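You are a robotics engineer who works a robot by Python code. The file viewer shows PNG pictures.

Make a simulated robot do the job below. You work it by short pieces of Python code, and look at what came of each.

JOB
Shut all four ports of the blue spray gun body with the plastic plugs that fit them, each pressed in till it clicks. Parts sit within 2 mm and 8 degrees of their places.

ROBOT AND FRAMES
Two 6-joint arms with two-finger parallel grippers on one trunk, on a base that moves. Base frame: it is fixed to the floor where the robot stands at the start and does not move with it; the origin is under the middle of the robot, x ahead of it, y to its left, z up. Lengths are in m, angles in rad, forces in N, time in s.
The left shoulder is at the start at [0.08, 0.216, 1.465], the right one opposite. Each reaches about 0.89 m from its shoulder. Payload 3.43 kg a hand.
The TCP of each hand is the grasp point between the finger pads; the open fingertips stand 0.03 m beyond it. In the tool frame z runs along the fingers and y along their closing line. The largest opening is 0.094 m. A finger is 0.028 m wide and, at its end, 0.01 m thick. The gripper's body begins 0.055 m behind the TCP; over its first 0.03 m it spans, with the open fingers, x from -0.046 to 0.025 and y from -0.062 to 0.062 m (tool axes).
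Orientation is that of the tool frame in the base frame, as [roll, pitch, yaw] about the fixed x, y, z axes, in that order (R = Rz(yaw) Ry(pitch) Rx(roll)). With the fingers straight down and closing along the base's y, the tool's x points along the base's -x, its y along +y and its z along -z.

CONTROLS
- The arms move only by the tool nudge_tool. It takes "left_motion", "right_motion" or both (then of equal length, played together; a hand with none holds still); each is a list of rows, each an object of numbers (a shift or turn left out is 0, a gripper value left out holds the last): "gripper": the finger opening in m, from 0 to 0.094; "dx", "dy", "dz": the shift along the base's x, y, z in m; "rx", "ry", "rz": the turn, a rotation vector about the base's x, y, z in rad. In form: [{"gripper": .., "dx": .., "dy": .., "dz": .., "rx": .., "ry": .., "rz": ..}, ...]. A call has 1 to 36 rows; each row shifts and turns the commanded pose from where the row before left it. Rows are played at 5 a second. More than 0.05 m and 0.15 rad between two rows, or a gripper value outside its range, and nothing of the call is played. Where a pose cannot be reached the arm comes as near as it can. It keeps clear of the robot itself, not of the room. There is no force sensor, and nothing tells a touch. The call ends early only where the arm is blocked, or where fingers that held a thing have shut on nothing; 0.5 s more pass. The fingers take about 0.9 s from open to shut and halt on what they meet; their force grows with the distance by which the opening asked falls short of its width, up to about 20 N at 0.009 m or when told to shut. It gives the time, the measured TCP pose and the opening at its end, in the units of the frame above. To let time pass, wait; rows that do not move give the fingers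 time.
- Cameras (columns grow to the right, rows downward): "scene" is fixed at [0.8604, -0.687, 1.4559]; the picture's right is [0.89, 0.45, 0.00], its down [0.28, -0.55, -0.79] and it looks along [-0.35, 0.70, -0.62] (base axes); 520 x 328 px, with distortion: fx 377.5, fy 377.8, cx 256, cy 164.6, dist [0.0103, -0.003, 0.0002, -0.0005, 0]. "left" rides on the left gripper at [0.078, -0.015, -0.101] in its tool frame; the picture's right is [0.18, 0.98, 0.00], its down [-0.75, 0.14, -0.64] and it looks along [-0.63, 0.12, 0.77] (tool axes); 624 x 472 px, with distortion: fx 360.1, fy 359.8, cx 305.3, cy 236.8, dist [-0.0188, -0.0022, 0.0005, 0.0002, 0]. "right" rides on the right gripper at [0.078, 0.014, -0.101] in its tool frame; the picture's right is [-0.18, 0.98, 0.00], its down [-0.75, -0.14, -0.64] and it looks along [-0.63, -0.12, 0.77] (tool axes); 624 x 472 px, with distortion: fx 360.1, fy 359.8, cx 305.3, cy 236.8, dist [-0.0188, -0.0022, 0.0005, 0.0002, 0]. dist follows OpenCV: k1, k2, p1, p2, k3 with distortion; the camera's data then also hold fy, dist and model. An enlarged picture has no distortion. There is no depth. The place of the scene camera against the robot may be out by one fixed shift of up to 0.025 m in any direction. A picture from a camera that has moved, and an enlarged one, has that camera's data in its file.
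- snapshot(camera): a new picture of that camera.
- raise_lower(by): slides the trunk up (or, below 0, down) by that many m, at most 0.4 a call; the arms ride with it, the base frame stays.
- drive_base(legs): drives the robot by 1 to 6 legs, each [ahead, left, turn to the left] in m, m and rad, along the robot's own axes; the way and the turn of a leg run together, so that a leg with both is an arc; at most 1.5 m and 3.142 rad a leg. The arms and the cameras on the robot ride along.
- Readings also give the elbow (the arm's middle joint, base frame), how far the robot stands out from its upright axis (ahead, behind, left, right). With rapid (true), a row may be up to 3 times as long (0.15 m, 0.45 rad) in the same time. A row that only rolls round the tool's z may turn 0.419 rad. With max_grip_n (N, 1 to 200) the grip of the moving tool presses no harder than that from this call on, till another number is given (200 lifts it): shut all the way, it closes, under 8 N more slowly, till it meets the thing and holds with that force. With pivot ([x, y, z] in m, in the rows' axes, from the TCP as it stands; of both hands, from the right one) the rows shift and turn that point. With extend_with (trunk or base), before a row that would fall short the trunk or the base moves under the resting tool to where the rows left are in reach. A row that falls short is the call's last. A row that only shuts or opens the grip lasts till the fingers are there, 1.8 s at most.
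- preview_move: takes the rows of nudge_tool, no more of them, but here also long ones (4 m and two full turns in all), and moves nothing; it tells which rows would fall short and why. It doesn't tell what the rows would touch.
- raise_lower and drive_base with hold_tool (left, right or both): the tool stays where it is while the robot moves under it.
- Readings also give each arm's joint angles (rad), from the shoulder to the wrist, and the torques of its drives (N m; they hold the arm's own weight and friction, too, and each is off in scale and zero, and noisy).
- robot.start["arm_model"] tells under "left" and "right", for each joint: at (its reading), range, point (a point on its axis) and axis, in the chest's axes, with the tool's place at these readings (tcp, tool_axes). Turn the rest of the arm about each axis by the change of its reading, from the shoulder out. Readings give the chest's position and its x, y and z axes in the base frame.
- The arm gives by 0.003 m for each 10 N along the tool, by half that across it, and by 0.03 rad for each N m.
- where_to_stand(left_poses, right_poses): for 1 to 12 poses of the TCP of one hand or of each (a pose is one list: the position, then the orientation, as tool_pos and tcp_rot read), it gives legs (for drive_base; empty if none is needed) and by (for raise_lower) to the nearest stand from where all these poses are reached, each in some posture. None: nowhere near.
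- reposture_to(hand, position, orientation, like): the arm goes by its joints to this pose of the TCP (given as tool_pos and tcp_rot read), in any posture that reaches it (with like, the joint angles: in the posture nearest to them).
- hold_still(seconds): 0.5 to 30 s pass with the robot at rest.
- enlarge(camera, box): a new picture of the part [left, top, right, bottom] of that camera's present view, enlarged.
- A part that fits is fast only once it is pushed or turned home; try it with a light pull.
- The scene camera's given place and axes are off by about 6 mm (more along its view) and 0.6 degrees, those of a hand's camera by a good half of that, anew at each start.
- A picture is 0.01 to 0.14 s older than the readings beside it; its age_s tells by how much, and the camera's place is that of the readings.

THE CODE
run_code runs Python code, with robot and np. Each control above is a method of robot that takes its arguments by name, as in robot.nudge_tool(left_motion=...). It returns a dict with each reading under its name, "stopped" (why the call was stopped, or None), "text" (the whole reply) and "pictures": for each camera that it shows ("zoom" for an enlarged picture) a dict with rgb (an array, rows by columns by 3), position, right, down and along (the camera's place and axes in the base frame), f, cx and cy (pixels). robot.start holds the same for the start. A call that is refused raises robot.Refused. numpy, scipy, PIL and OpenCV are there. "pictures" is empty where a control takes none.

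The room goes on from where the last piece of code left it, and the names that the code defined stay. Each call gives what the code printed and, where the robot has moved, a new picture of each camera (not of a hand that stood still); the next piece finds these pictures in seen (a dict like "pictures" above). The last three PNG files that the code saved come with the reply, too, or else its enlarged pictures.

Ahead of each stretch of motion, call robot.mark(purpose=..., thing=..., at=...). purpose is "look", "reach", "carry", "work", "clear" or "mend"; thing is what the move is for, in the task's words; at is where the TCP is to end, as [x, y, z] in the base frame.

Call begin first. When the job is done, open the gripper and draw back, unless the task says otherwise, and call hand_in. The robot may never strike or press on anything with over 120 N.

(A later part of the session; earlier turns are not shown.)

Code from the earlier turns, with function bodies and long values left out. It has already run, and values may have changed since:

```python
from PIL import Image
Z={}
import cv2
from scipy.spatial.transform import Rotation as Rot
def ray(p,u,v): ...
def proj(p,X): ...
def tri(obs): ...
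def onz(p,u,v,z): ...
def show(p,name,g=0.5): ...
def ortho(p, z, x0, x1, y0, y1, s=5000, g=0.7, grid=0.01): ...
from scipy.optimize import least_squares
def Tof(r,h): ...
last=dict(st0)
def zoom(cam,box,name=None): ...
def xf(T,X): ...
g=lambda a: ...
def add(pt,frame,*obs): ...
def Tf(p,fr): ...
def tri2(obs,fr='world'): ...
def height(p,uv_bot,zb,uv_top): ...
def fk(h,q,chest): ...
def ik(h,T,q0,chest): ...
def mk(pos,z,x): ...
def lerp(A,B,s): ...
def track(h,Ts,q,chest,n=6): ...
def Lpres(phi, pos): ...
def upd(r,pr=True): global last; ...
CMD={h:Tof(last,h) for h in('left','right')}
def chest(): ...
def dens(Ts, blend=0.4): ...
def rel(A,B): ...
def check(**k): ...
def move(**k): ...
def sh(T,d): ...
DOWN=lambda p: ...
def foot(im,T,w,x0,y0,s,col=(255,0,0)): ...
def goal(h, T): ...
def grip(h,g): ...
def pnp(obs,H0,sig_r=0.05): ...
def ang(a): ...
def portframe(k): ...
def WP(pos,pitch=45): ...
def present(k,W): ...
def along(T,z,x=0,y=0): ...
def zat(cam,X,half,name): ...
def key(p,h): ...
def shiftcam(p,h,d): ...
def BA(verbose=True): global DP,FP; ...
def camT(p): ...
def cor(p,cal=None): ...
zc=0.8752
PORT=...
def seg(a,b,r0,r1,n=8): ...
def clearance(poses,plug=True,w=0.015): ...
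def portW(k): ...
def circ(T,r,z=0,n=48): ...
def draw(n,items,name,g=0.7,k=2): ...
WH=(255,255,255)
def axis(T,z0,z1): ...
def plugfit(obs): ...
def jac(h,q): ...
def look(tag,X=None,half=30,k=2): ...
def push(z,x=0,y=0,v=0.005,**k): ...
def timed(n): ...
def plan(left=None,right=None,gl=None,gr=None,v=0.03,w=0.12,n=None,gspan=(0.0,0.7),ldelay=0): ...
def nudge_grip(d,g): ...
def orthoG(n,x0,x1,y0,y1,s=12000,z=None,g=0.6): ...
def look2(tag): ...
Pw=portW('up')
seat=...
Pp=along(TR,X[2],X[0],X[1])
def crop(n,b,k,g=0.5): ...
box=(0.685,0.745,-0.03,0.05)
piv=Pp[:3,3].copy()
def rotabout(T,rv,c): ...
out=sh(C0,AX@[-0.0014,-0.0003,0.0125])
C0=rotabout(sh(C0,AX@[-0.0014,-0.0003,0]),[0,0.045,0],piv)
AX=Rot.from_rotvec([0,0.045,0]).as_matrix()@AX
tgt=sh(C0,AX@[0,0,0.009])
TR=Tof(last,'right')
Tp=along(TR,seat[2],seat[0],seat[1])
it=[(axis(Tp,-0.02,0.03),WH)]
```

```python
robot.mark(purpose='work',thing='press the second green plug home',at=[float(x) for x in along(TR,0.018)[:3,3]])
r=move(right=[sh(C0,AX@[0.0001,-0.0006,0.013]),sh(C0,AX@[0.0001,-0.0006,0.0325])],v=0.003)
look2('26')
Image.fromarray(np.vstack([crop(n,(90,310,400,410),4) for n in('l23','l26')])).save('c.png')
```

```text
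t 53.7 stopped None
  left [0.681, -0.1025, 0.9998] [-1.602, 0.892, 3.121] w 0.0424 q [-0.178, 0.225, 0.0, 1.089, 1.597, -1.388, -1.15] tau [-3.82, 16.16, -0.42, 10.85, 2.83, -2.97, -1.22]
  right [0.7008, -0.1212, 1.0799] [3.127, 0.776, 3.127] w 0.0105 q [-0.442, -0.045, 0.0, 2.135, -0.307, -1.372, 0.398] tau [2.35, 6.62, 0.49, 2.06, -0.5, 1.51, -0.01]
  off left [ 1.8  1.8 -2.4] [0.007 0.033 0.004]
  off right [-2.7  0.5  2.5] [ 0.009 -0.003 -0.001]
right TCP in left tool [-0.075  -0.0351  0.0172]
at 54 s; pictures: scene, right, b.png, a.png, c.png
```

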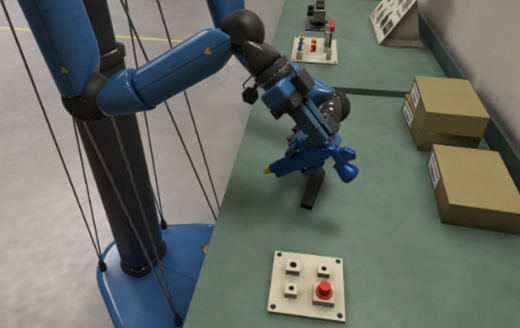

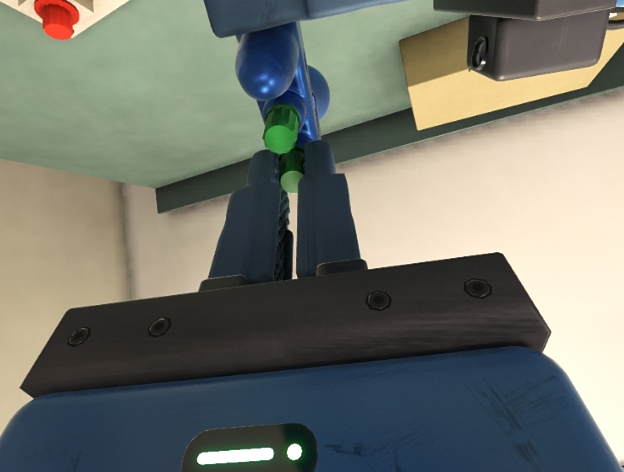

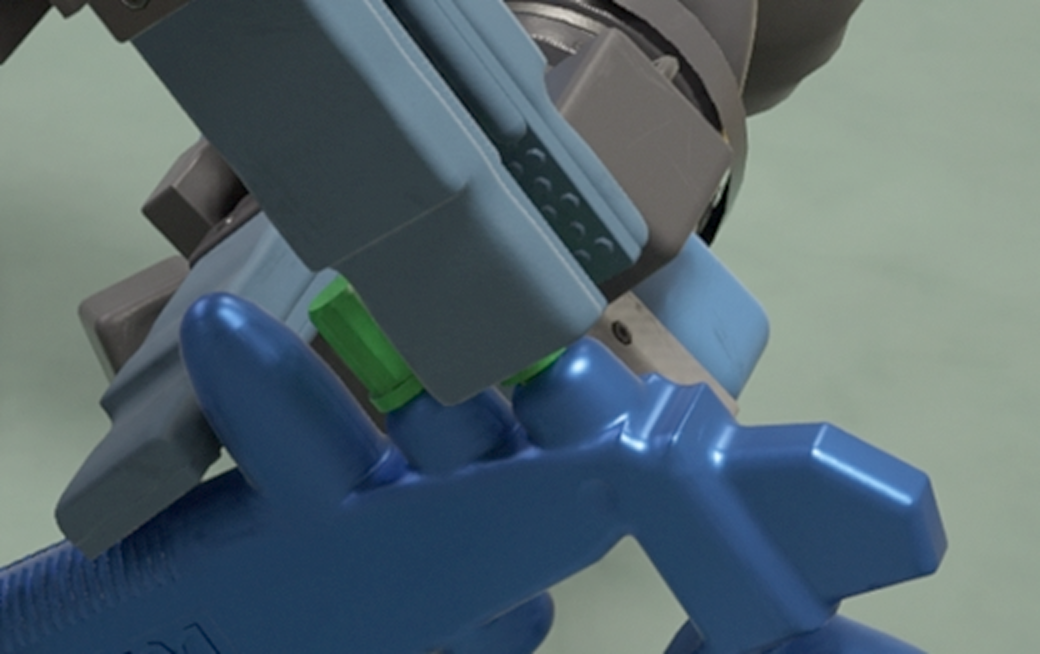

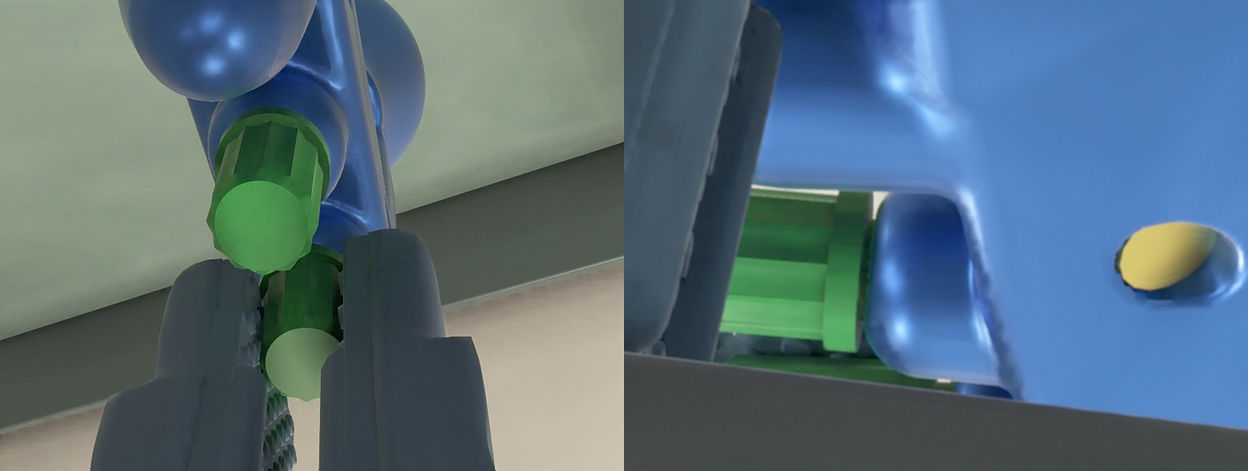

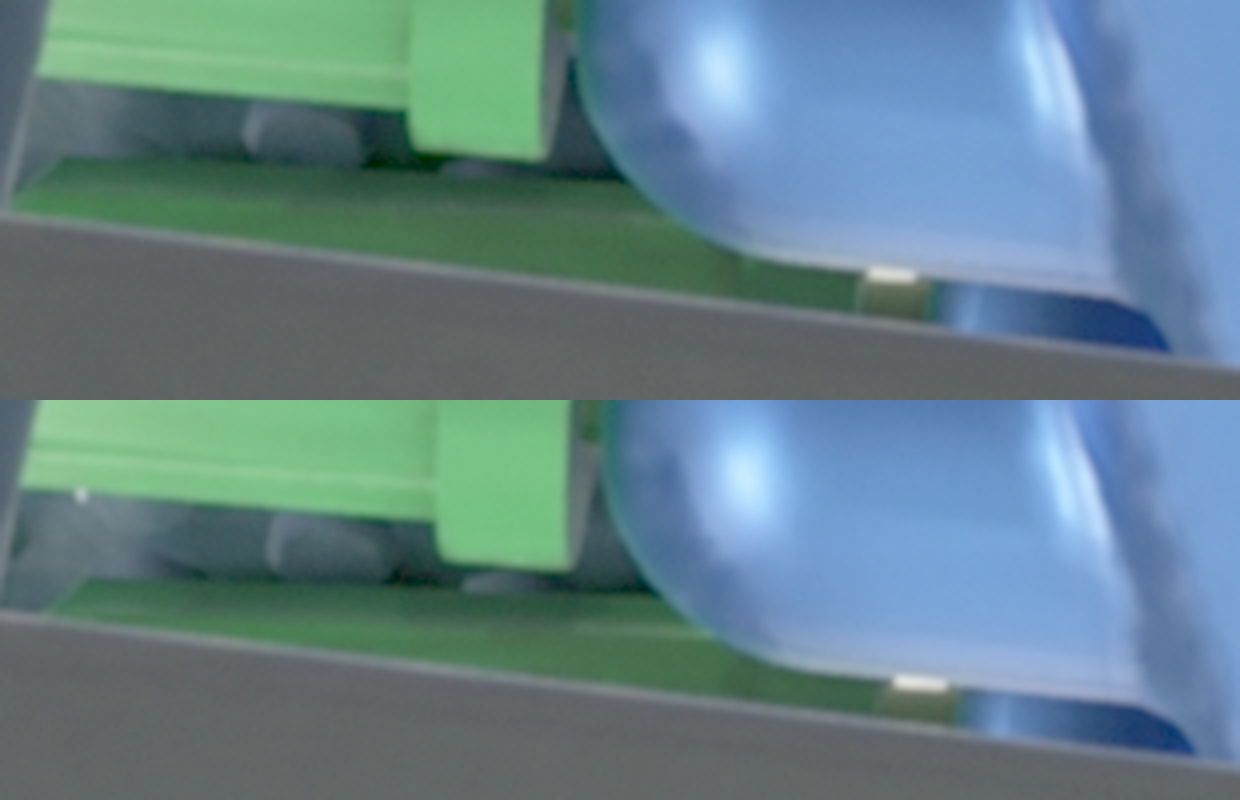

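```python
robot.mark(purpose='work',thing='light pull on the second green plug',at=[float(x) for x in along(TR,0.010)[:3,3]])
r=push(0.018,0.0001,-0.0006,v=0.004)
look2('27')
Image.fromarray(np.vstack([crop(n,(90,310,400,410),4) for n in('l26','l27')])).save('c.png')
```

```text
t 54.9 stopped None
  left [0.6809, -0.1041, 1.0013] [-1.588, 0.929, 3.123] w 0.0423 q [-0.178, 0.222, 0.0, 1.098, 1.604, -1.398, -1.183] tau [-0.13, 14.52, -0.21, 7.68, 1.58, 0.1, -0.24]
  right [0.6962, -0.1218, 1.0857] [3.139, 0.774, 3.133] w 0.0105 q [-0.452, -0.051, 0.0, 2.161, -0.318, -1.4, 0.398] tau [-1.9, 6.98, 0.18, 6.64, -0.34, 0.83, 0.14]
  off left [ 1.7  0.2 -0.9] [-0.002 -0.004 -0.005]
  off right [ 2.8 -0.1 -2.1] [ 0.    -0.001 -0.003]
right TCP in left tool [-0.077  -0.0383  0.0168]
at 55 s; pictures: scene, right, left, b.png, a.png, c.png
```

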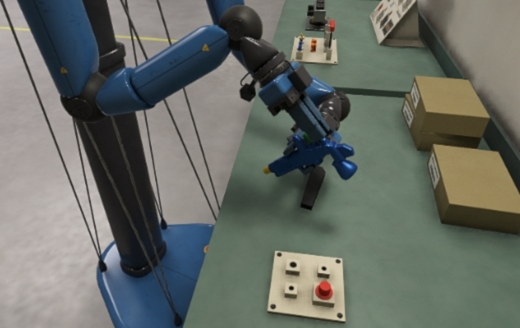

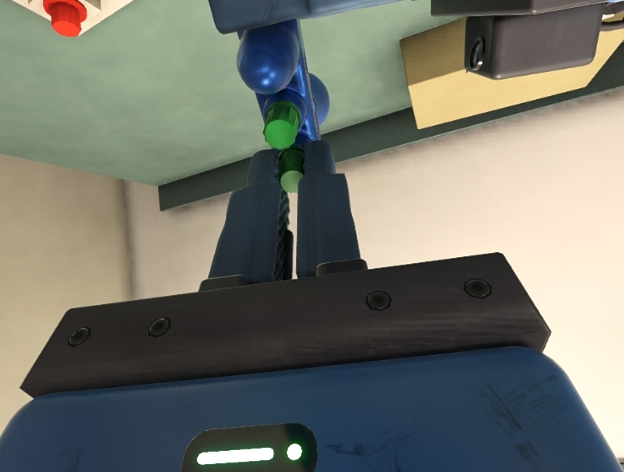

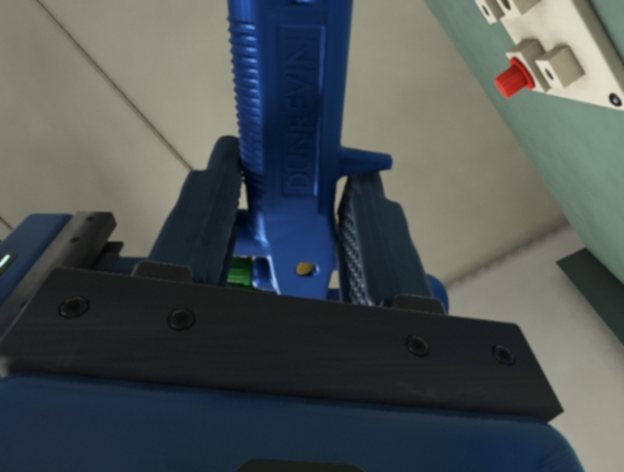

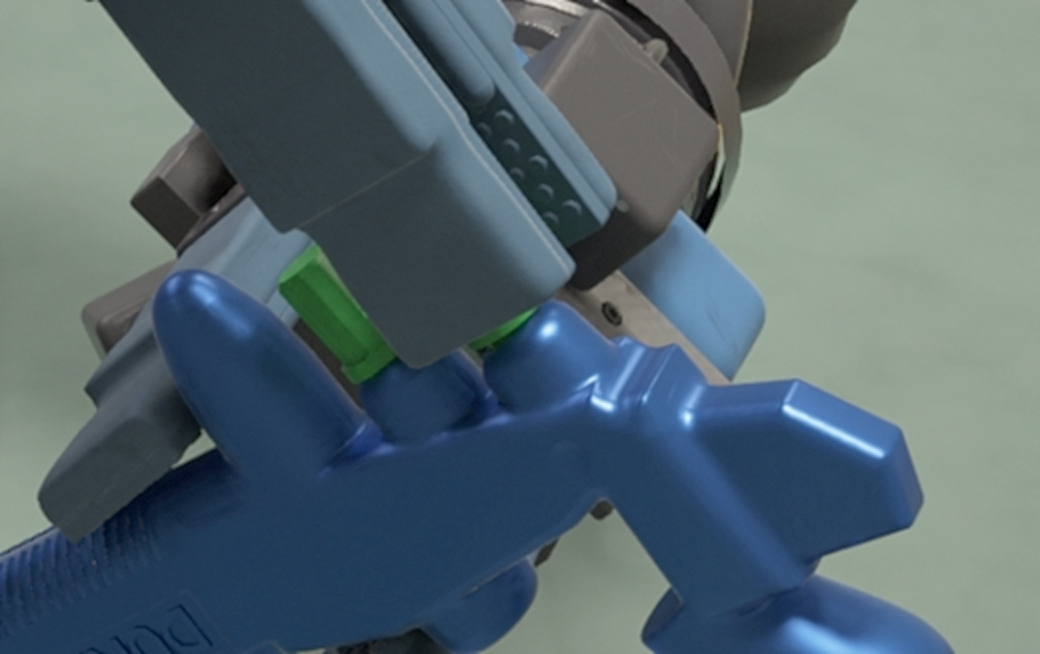

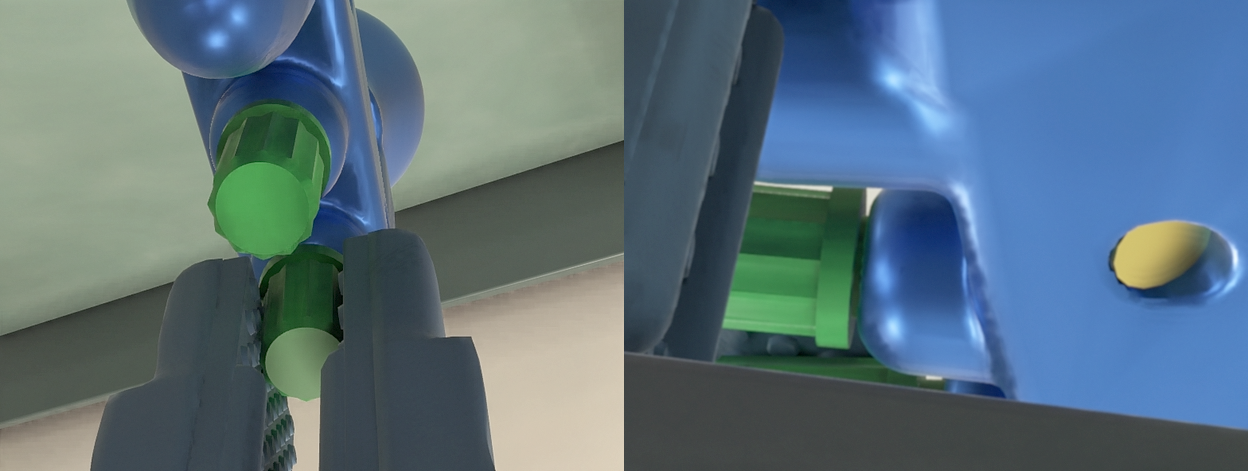

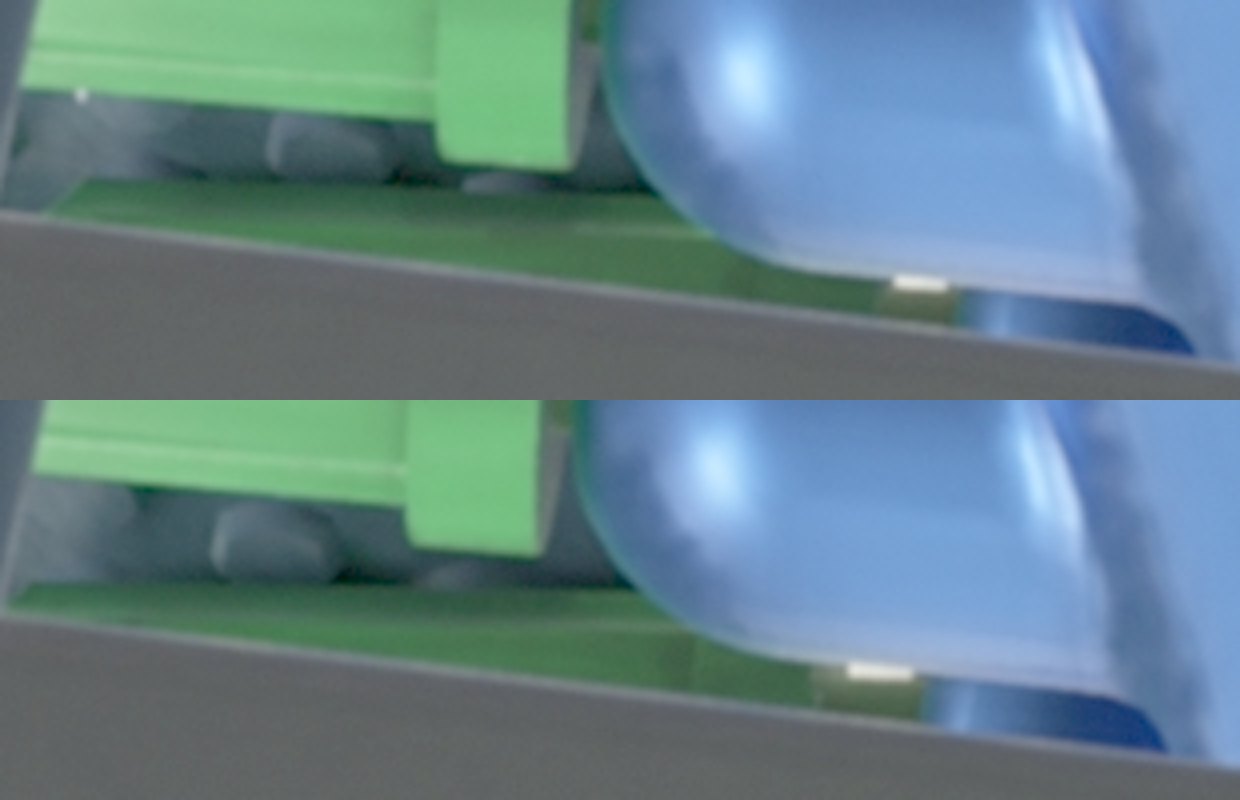

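```python
r=push(0.0158,0.0001,-0.0006,v=0.004)
look2('28')
Image.fromarray(np.vstack([crop(n,(90,310,400,410),4) for n in('l26','l27','l28')])).save('c.png')
```

```text
t 55.3 stopped None
  left [0.6794, -0.1035, 1.0027] [-1.585, 0.937, 3.124] w 0.0423 q [-0.178, 0.222, 0.0, 1.098, 1.606, -1.4, -1.189] tau [0.19, 15.01, -0.9, 6.86, 1.02, 0.52, -0.01]
  right [0.6945, -0.1215, 1.0871] [3.139, 0.774, 3.133] w 0.0105 q [-0.454, -0.051, 0.0, 2.164, -0.319, -1.405, 0.398] tau [-0.93, 6.99, 0.29, 7.21, -0.44, 1.05, 0.1]
  off left [0.2 0.8 0.5] [-0.004 -0.012 -0.006]
  off right [ 2.6  0.2 -2.3] [ 0.    -0.001 -0.003]
right TCP in left tool [-0.0771 -0.0378  0.0172]
at 55 s; pictures: scene, b.png, a.png, c.png
```

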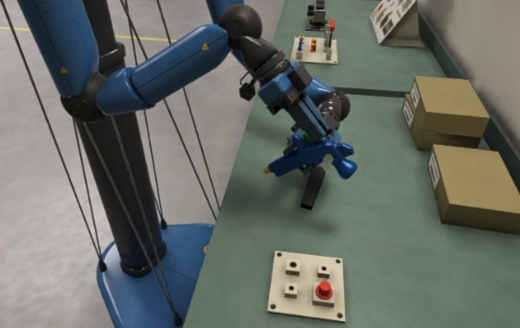

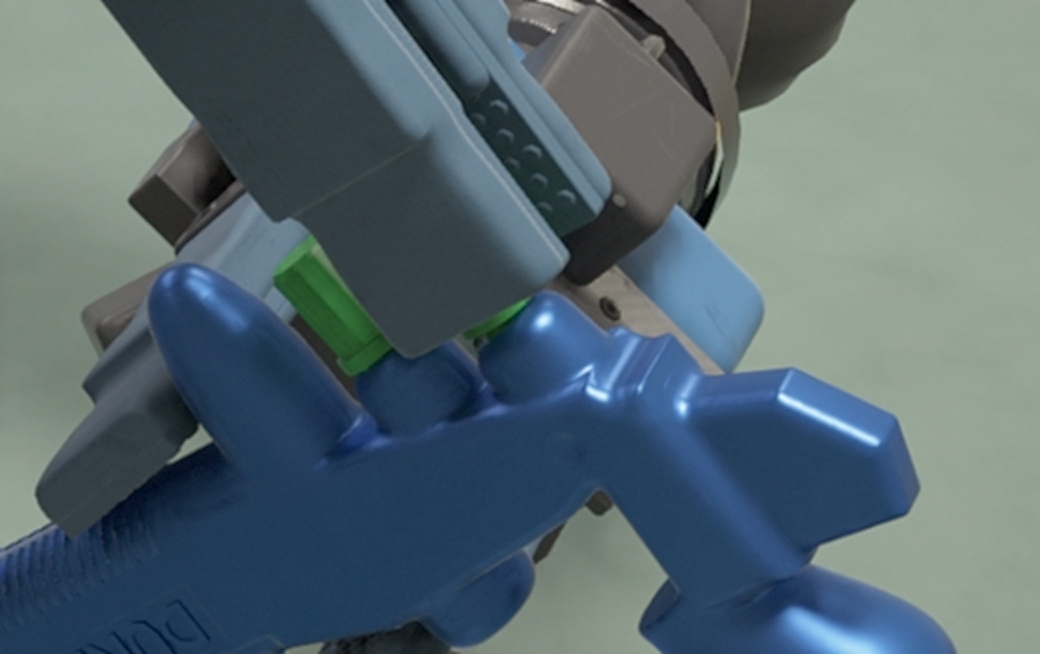

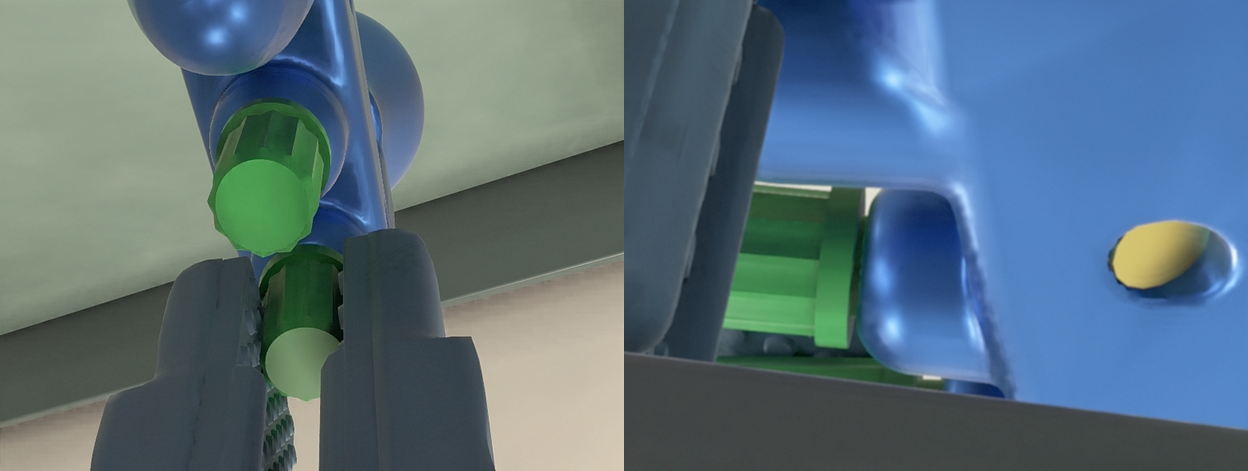

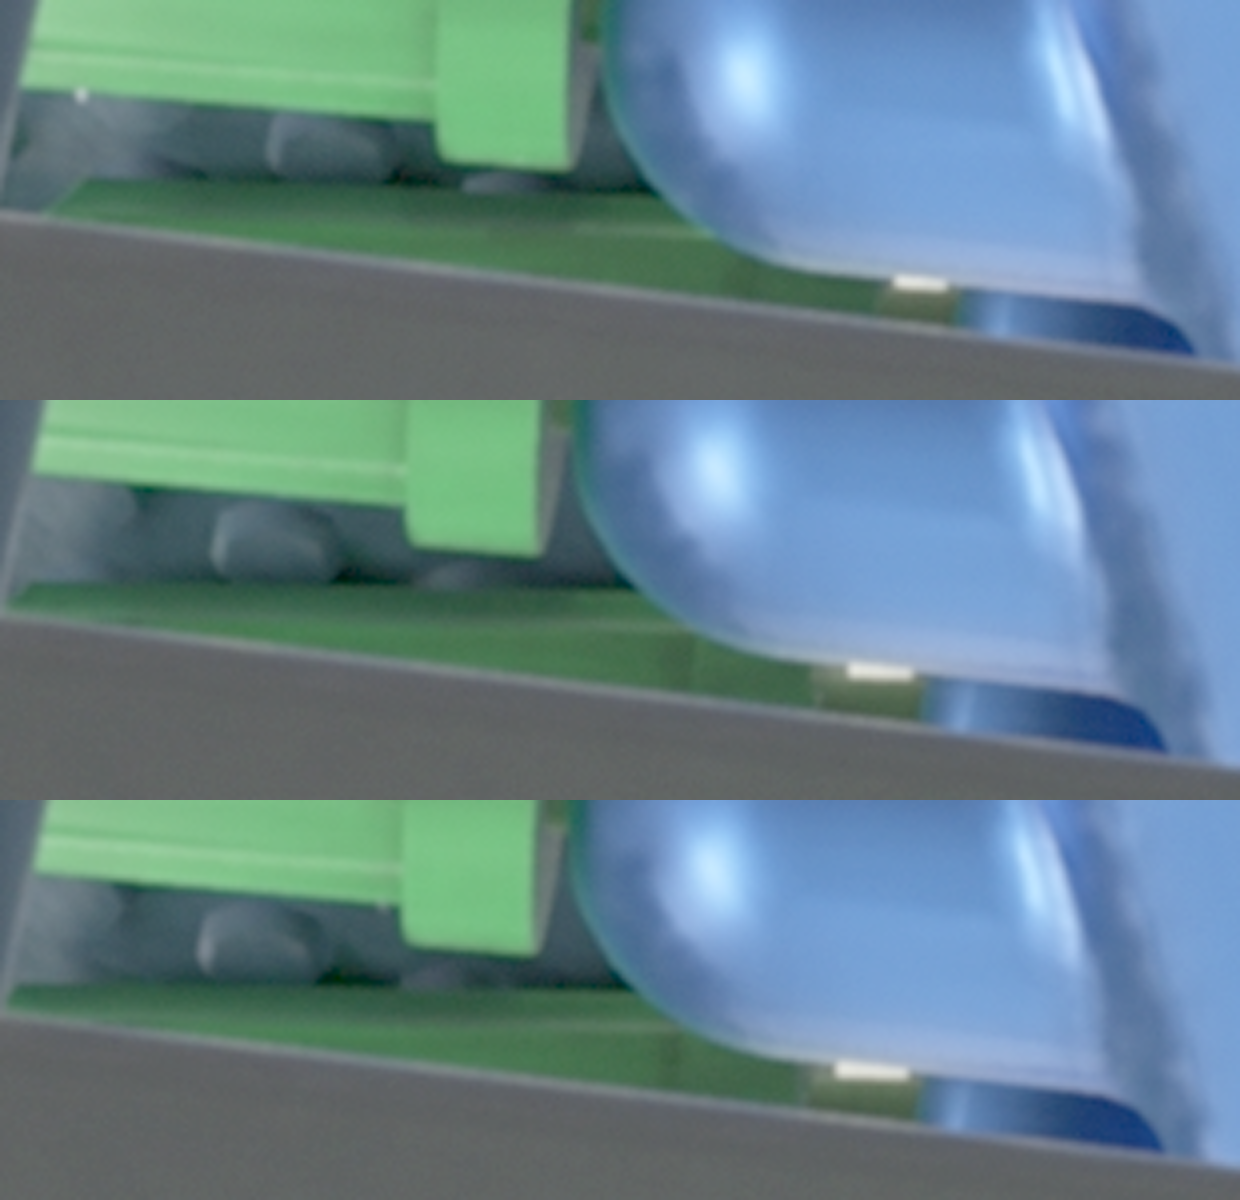

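```python
Image.fromarray(np.hstack([crop(n,(110,170,270,380),3) for n in('l18','l19','l20')])).save('a.png')
Image.fromarray(np.hstack([crop(n,(230,220,370,420),3) for n in('r15','r18','r19')])).save('b.png')
Image.fromarray(np.hstack([crop(n,(250,220,360,420),3) for n in('r23','r26','r27','r28')])).save('c.png')
```

```text
at 55 s; pictures: a.png, b.png, c.png
```

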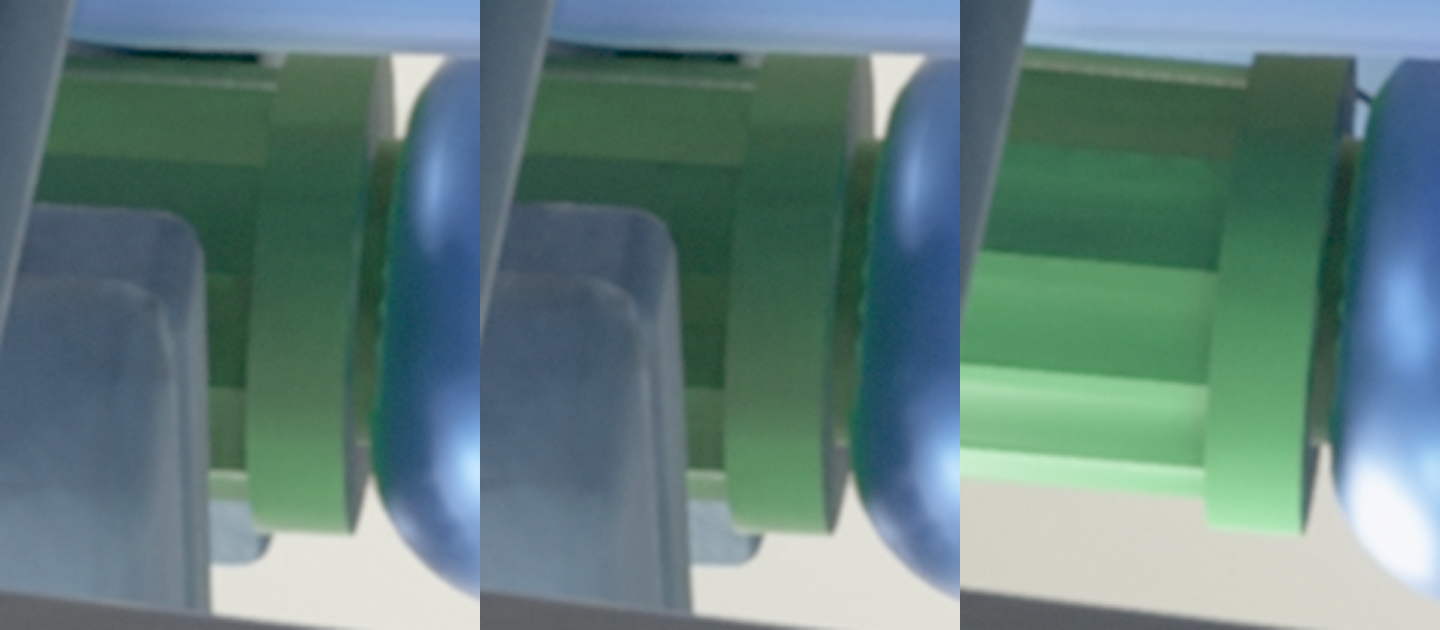

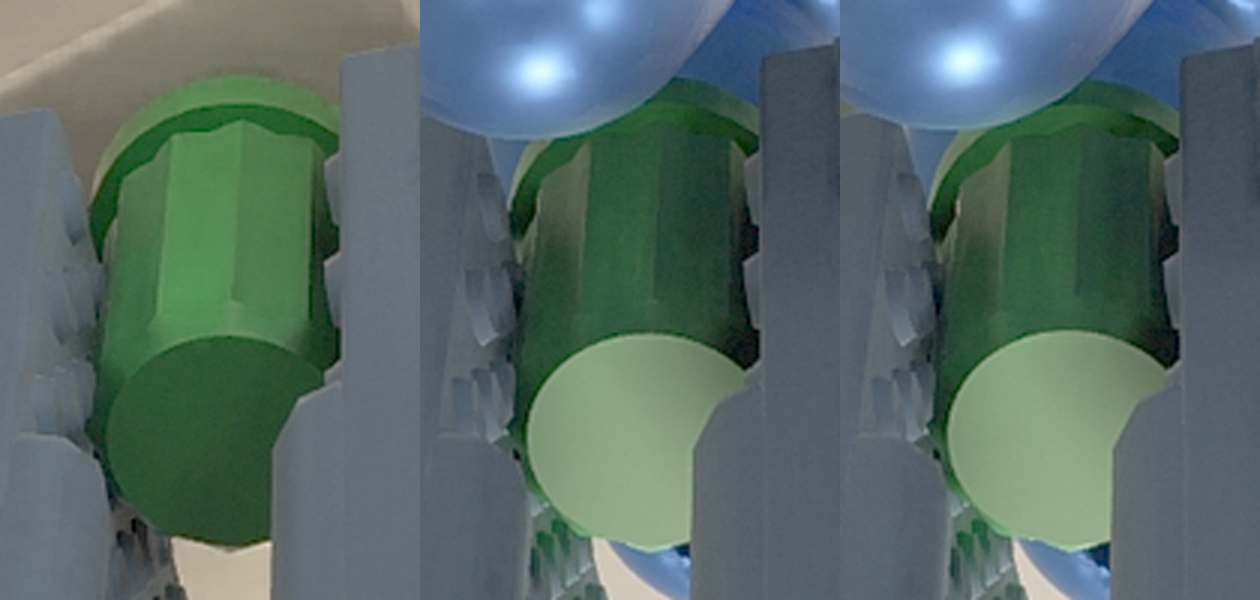

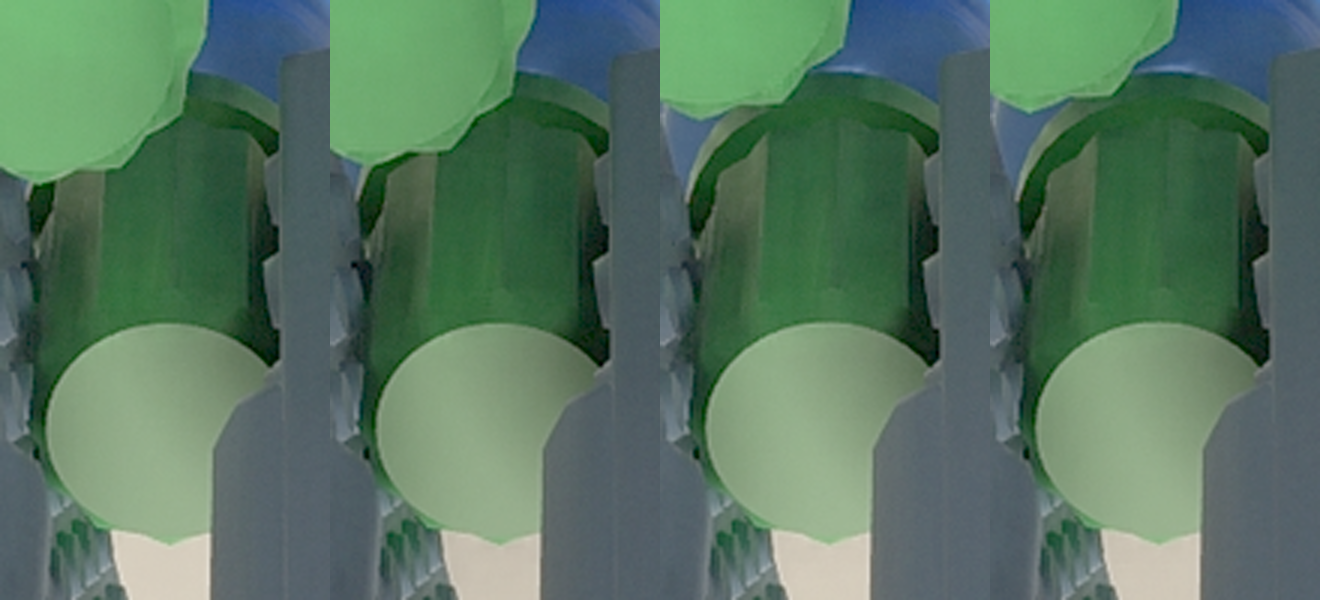

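```python
Image.fromarray(np.hstack([crop('r16',(218,90,388,260),4,0.4),crop('r21',(228,115,398,285),4,0.4)])).save('a.png')
Image.fromarray(np.vstack([crop('s15',(225,120,400,220),7,0.6),crop('s8g',(295,170,370,250),7,0.6)[:,:525].repeat(1,1) if False else np.pad(crop('s8g',(295,170,370,250),7,0.6),((0,0),(0,700),(0,0)))])).save('b.png')
Image.fromarray(ortho(cor(Z['l2a']),zc,0.69,0.72,-0.005,0.05,s=22000)).save('c.png')
```

```text
at 55 s; pictures: a.png, b.png, c.png
```

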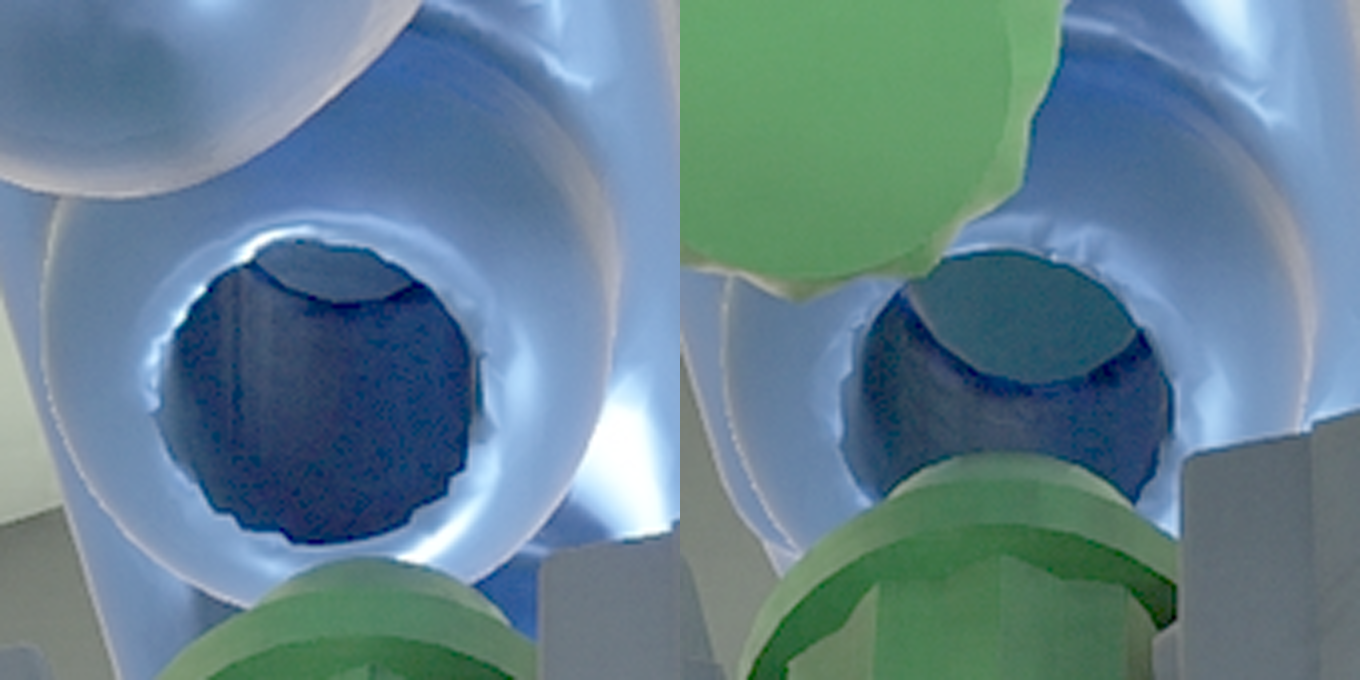

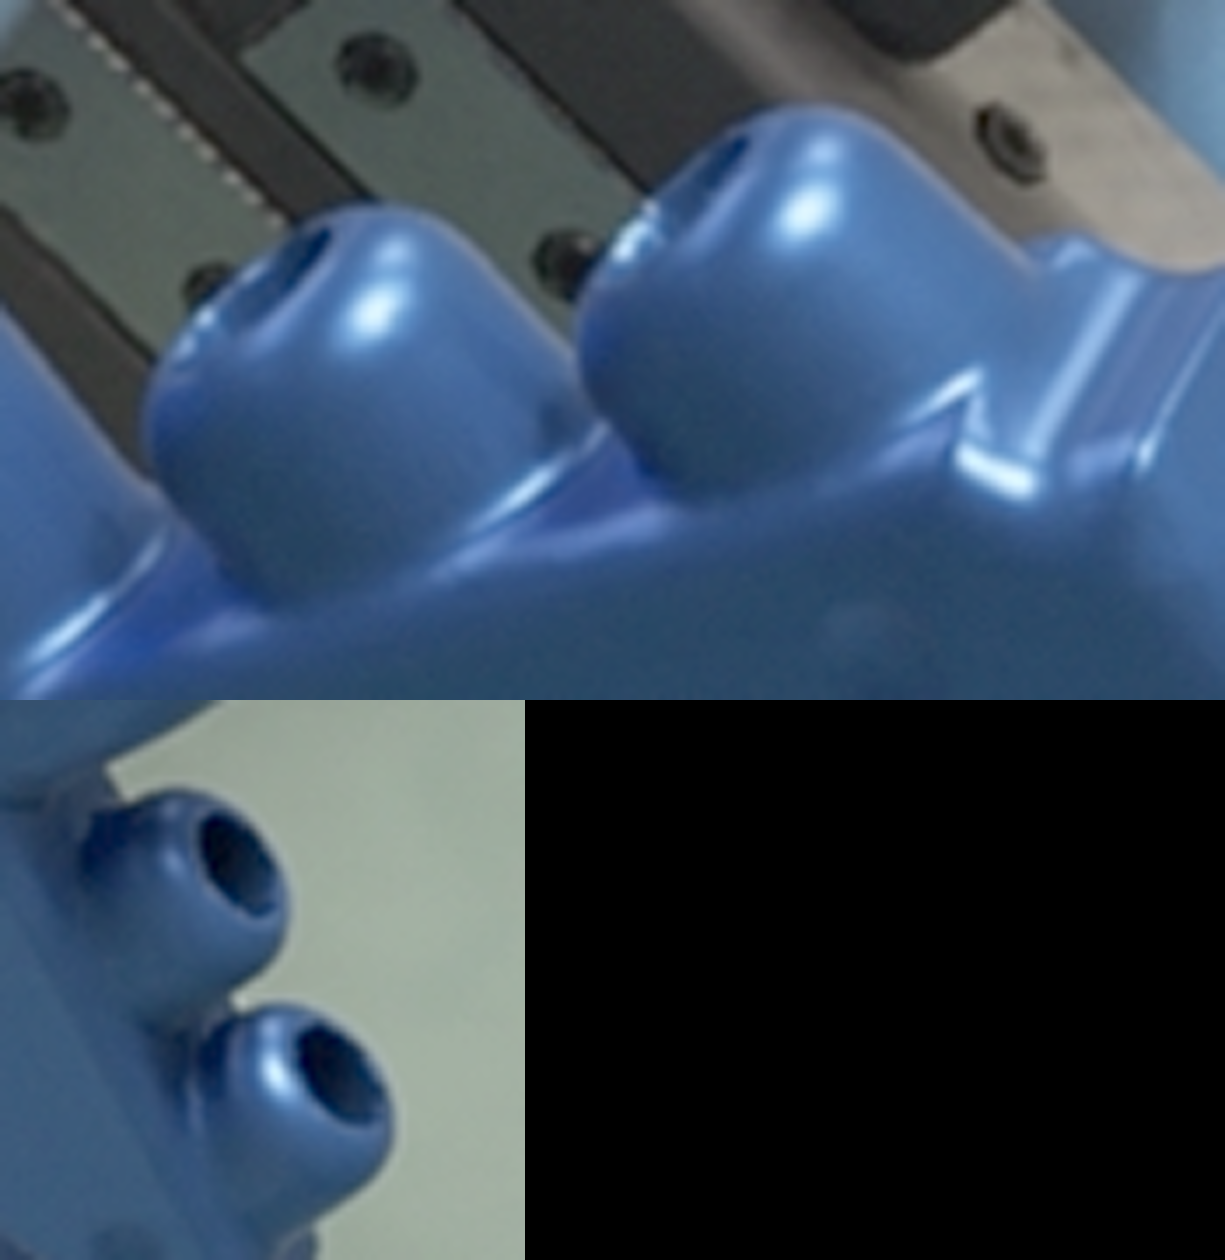

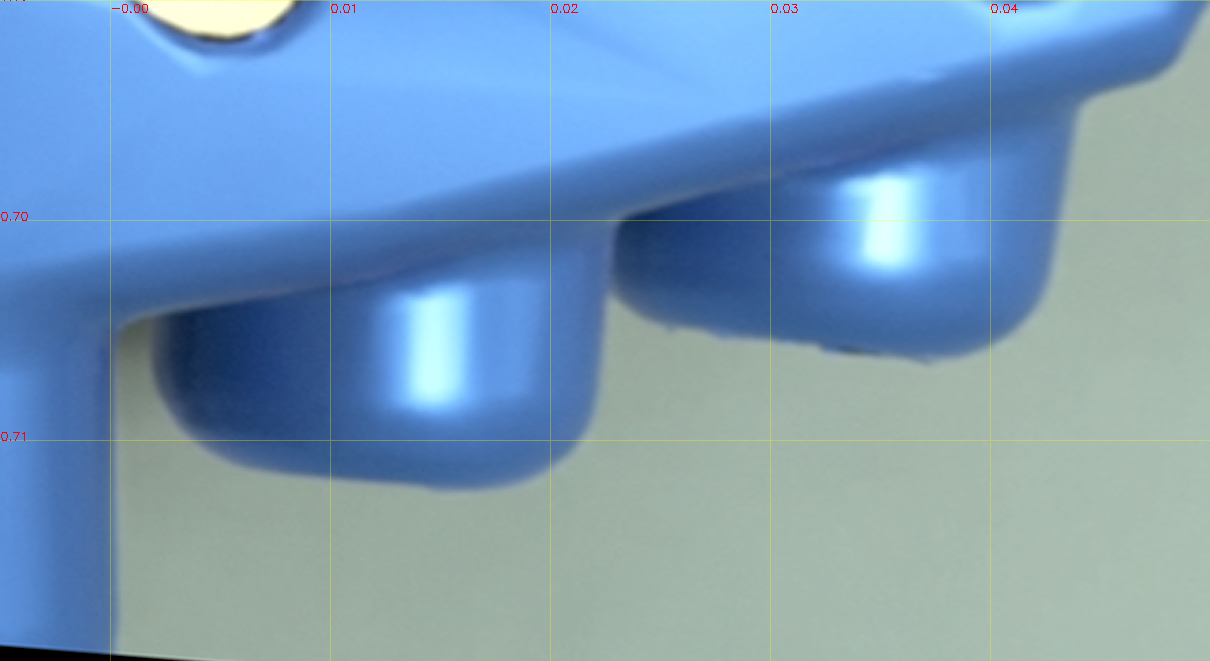

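```python
def toolray(n,u,v):
    p=Z[n];o,d=ray(cor(p),u,v);Ti=np.linalg.inv(p['T']['right']);return xf(Ti,o),Ti[:3,:3]@d
def fitbore(n,off,mouth,zm,arc,depth):
    o,d=toolray(n,mouth[0]/4+off[0],mouth[1]/4+off[1]);M=o+d*(zm-o[2])/d[2]
    def f(x):
        a=np.array([np.tan(x[0]),np.tan(x[1]),1]);a/=np.linalg.norm(a);c=M+a*depth;r=[]
        for u,v in arc:
            o,d=toolray(n,u/4+off[0],v/4+off[1]);X=o+d*((c-o)@a)/(d@a);r.append((np.linalg.norm(X-c)-0.0044)*1000)
        return r
    s=least_squares(f,[0,0]);return np.degrees(s.x).round(1),s.fun.round(2)
for dep in(0.011,0.013,0.015,0.017,0.019,0.022):
    print(dep,'low',fitbore('r16',(218,90),(319,392),0.0633,[(255,260),(295,292),(352,303),(390,297),(415,283)],dep),'up',fitbore('r21',(228,115),(327,404),0.0576,[(225,290),(255,338),(300,372),(363,383),(420,366),(460,333)],dep))
for n,b in(('lA',(0.69,0.72,-0.005,0.05)),('sA',(0.69,0.72,-0.005,0.05))):
    Image.fromarray(ortho(cor(Z[n]),zc,*b,s=22000)).save('o_'+n+'.png')
Image.fromarray(np.vstack([orthoG('s15',0.69,0.72,-0.005,0.05,s=20000),orthoG('s8g',0.69,0.72,-0.005,0.05,s=20000)])).save('c.png')
```

```text
0.011 low (array([10.7,  5.4]), array([-0.16,  0.12,  0.11,  0.03, -0.16])) up (array([-0.1,  3.2]), array([-0.16, -0.04,  0.12,  0.1 , -0.04, -0.15]))
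0.013 low (array([5.9, 3.8]), array([-0.13,  0.1 ,  0.09,  0.03, -0.13])) up (array([-3.6,  1.9]), array([-0.12, -0.03,  0.09,  0.07, -0.03, -0.12]))
0.015 low (array([2.3, 2.6]), array([-0.11,  0.08,  0.07,  0.03, -0.11])) up (array([-6.2,  1. ]), array([-0.09, -0.03,  0.08,  0.06, -0.02, -0.09]))
0.017 low (array([-0.5,  1.6]), array([-0.1 ,  0.08,  0.06,  0.03, -0.1 ])) up (array([-8.2,  0.2]), array([-0.07, -0.02,  0.06,  0.04, -0.02, -0.06]))
0.019 low (array([-2.7,  0.9]), array([-0.09,  0.07,  0.05,  0.03, -0.09])) up (array([-9.9, -0.4]), array([-0.04, -0.02,  0.05,  0.03, -0.02, -0.04]))
0.022 low (array([-5.3, -0. ]), array([-0.07,  0.06,  0.03,  0.03, -0.07])) up (array([-11.8,  -1.2]), array([-0.01, -0.02,  0.03,  0.01, -0.02, -0.01]))
at 55 s; pictures: o_lA.png, o_sA.png, c.png
```

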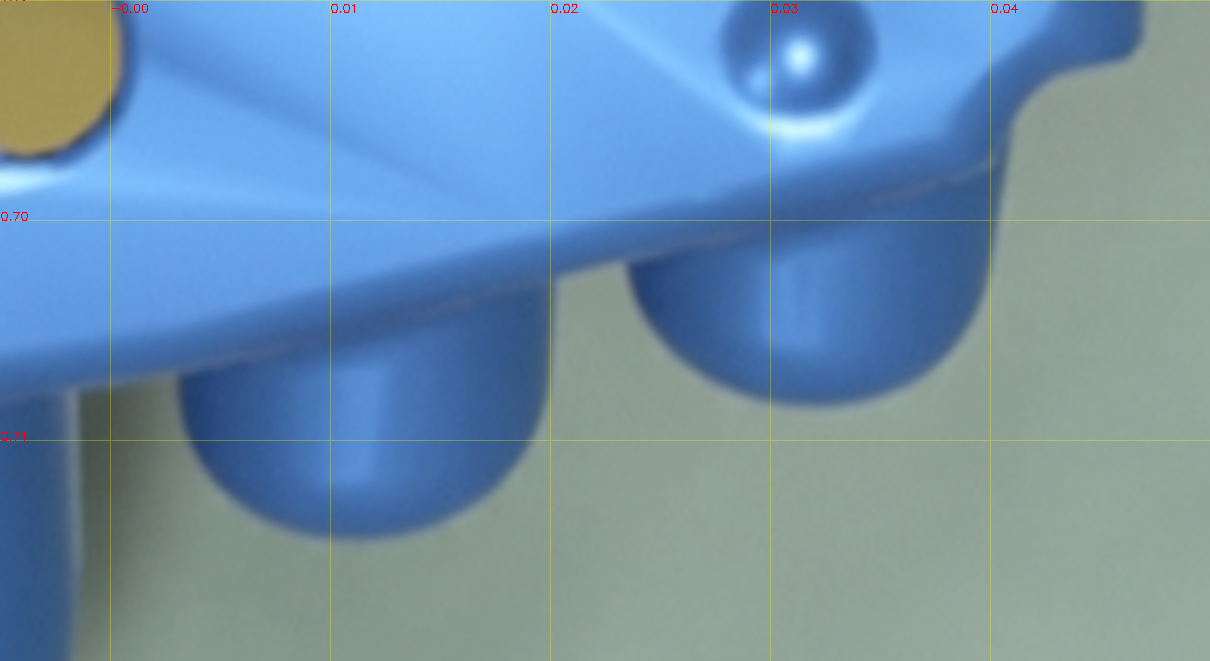

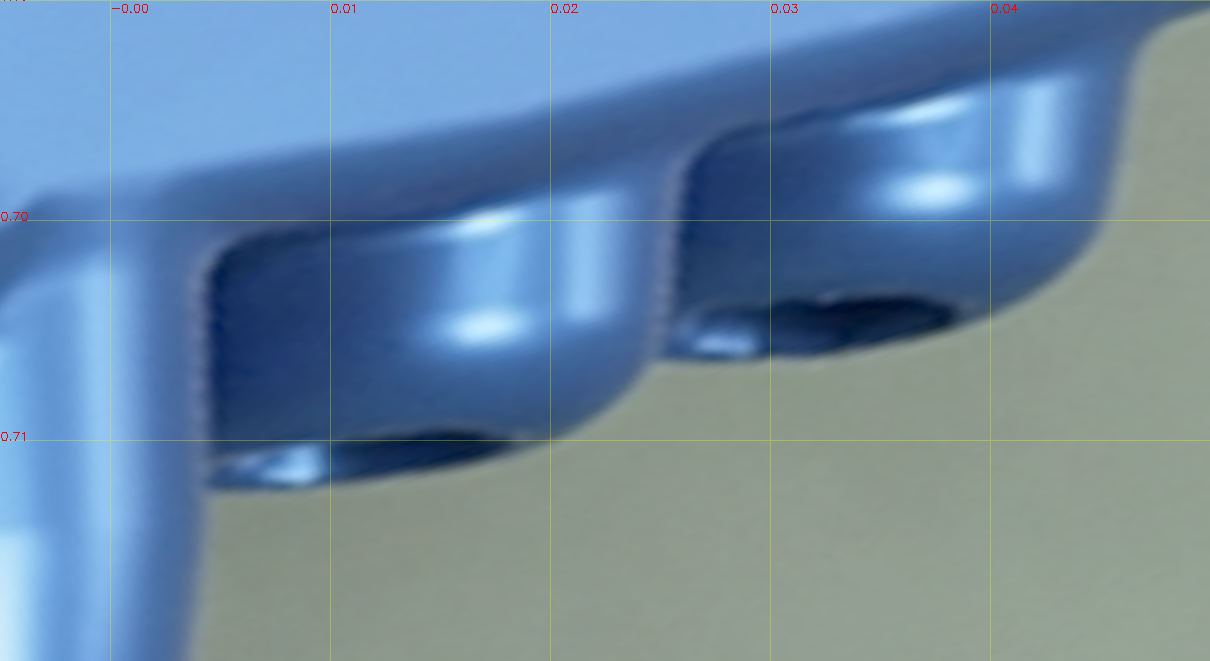

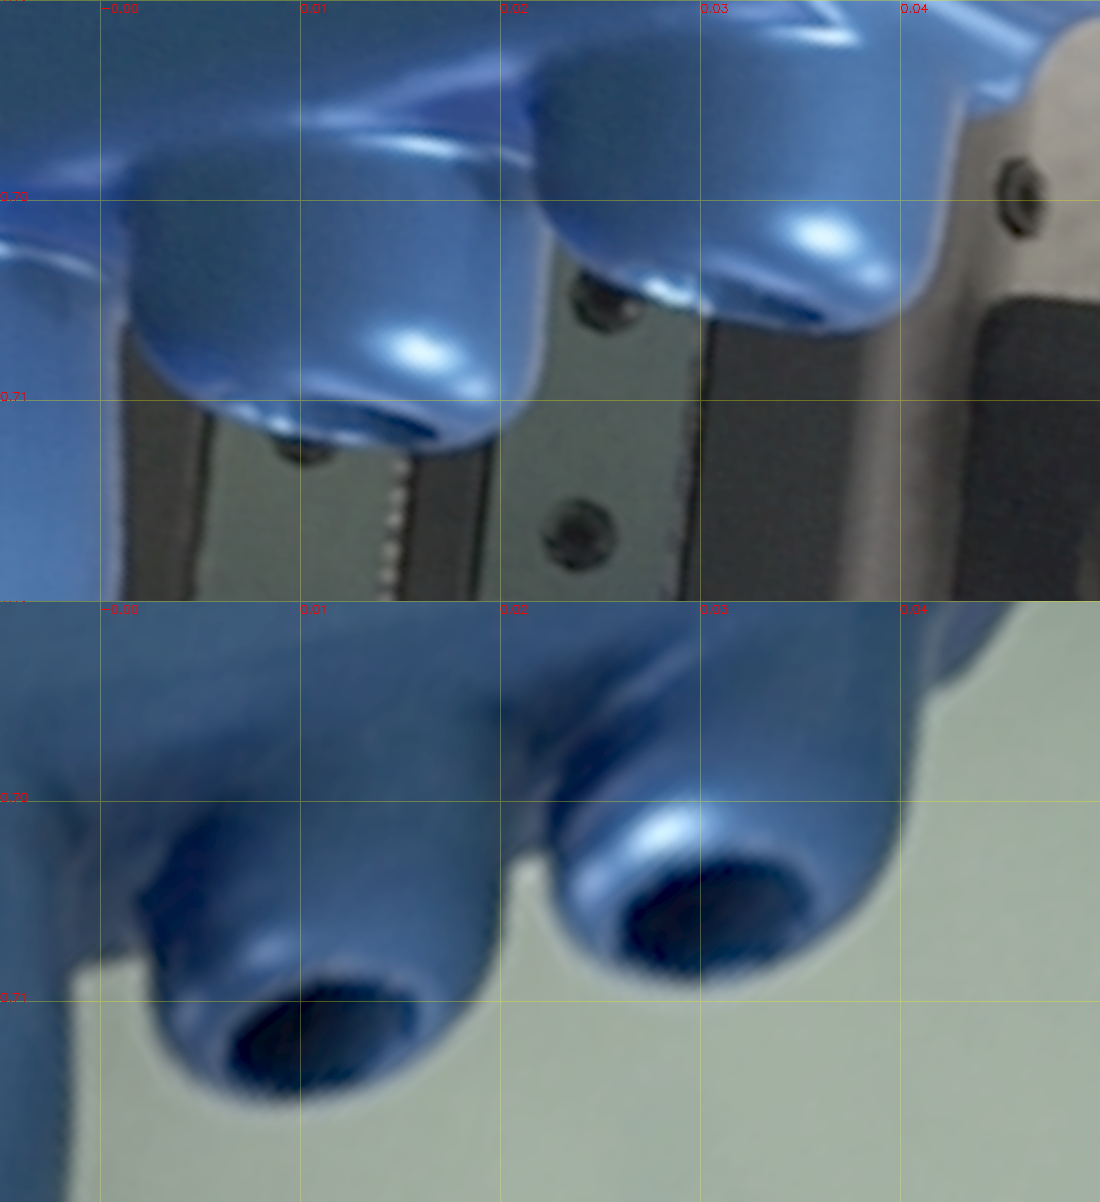

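```python
Cb=sh(C0,AX@[0.0001,-0.0006,0]);AXb=AX.copy()
def turned(a,z): return sh(rotabout(Cb,[0,a,0],piv),Rot.from_rotvec([0,a,0]).as_matrix()@AXb@[0,0,z])
PORT['low']=(PORT['low'][0],ang(-2.7));PORT['up']=(PORT['up'][0],ang(-7.3))
C0=rotabout(Cb,[0,-0.15,0],piv);AX=Rot.from_rotvec([0,-0.15,0]).as_matrix()@AXb
tgt=turned(-0.15,0.0095)
robot.mark(purpose='mend',thing='lift the second green plug clear and square it to the port',at=[float(x) for x in tgt[:3,3]])
r=move(right=[turned(-0.10,0.018),tgt],v=0.003,w=0.035)
zoom('right',[240,90,350,200],'r29');zat('scene',Pw[:3,3],42,'s29')
TR=Tof(last,'right');Tp=along(TR,seat[2],seat[0],seat[1])
it=[(axis(Tp,-0.02,0.03),WH)]
draw('r29',it,'a.png');draw('s29',it,'b.png',k=3)
print(np.linalg.inv(TR)@portW('up'))
```

```text
t 57.0 stopped None
  left [0.6794, -0.1028, 1.0015] [-1.593, 0.924, 3.121] w 0.0419 q [-0.178, 0.222, 0.0, 1.094, 1.604, -1.396, -1.18] tau [-0.94, 15.31, -0.55, 8.05, 1.89, -0.59, -0.4]
  right [0.6832, -0.1201, 1.0881] [-3.141, 0.921, 3.132] w 0.0105 q [-0.506, -0.15, 0.0, 2.192, -0.429, -1.22, 0.483] tau [-0.53, 5.33, 0.45, 5.49, -0.3, 1.36, 0.13]
  off left [ 0.2  1.5 -0.7] [ 0.001  0.001 -0.003]
  off right [ 0.9  1.5 -0.7] [-0.002  0.002 -0.007]
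[[ 0.9998  0.0012 -0.0188  0.0049]
 [-0.0011  1.      0.0067  0.0002]
 [ 0.0188 -0.0067  0.9998  0.0457]
 [ 0.      0.      0.      1.    ]]
at 57 s; pictures: scene, right, a.png, b.png
```

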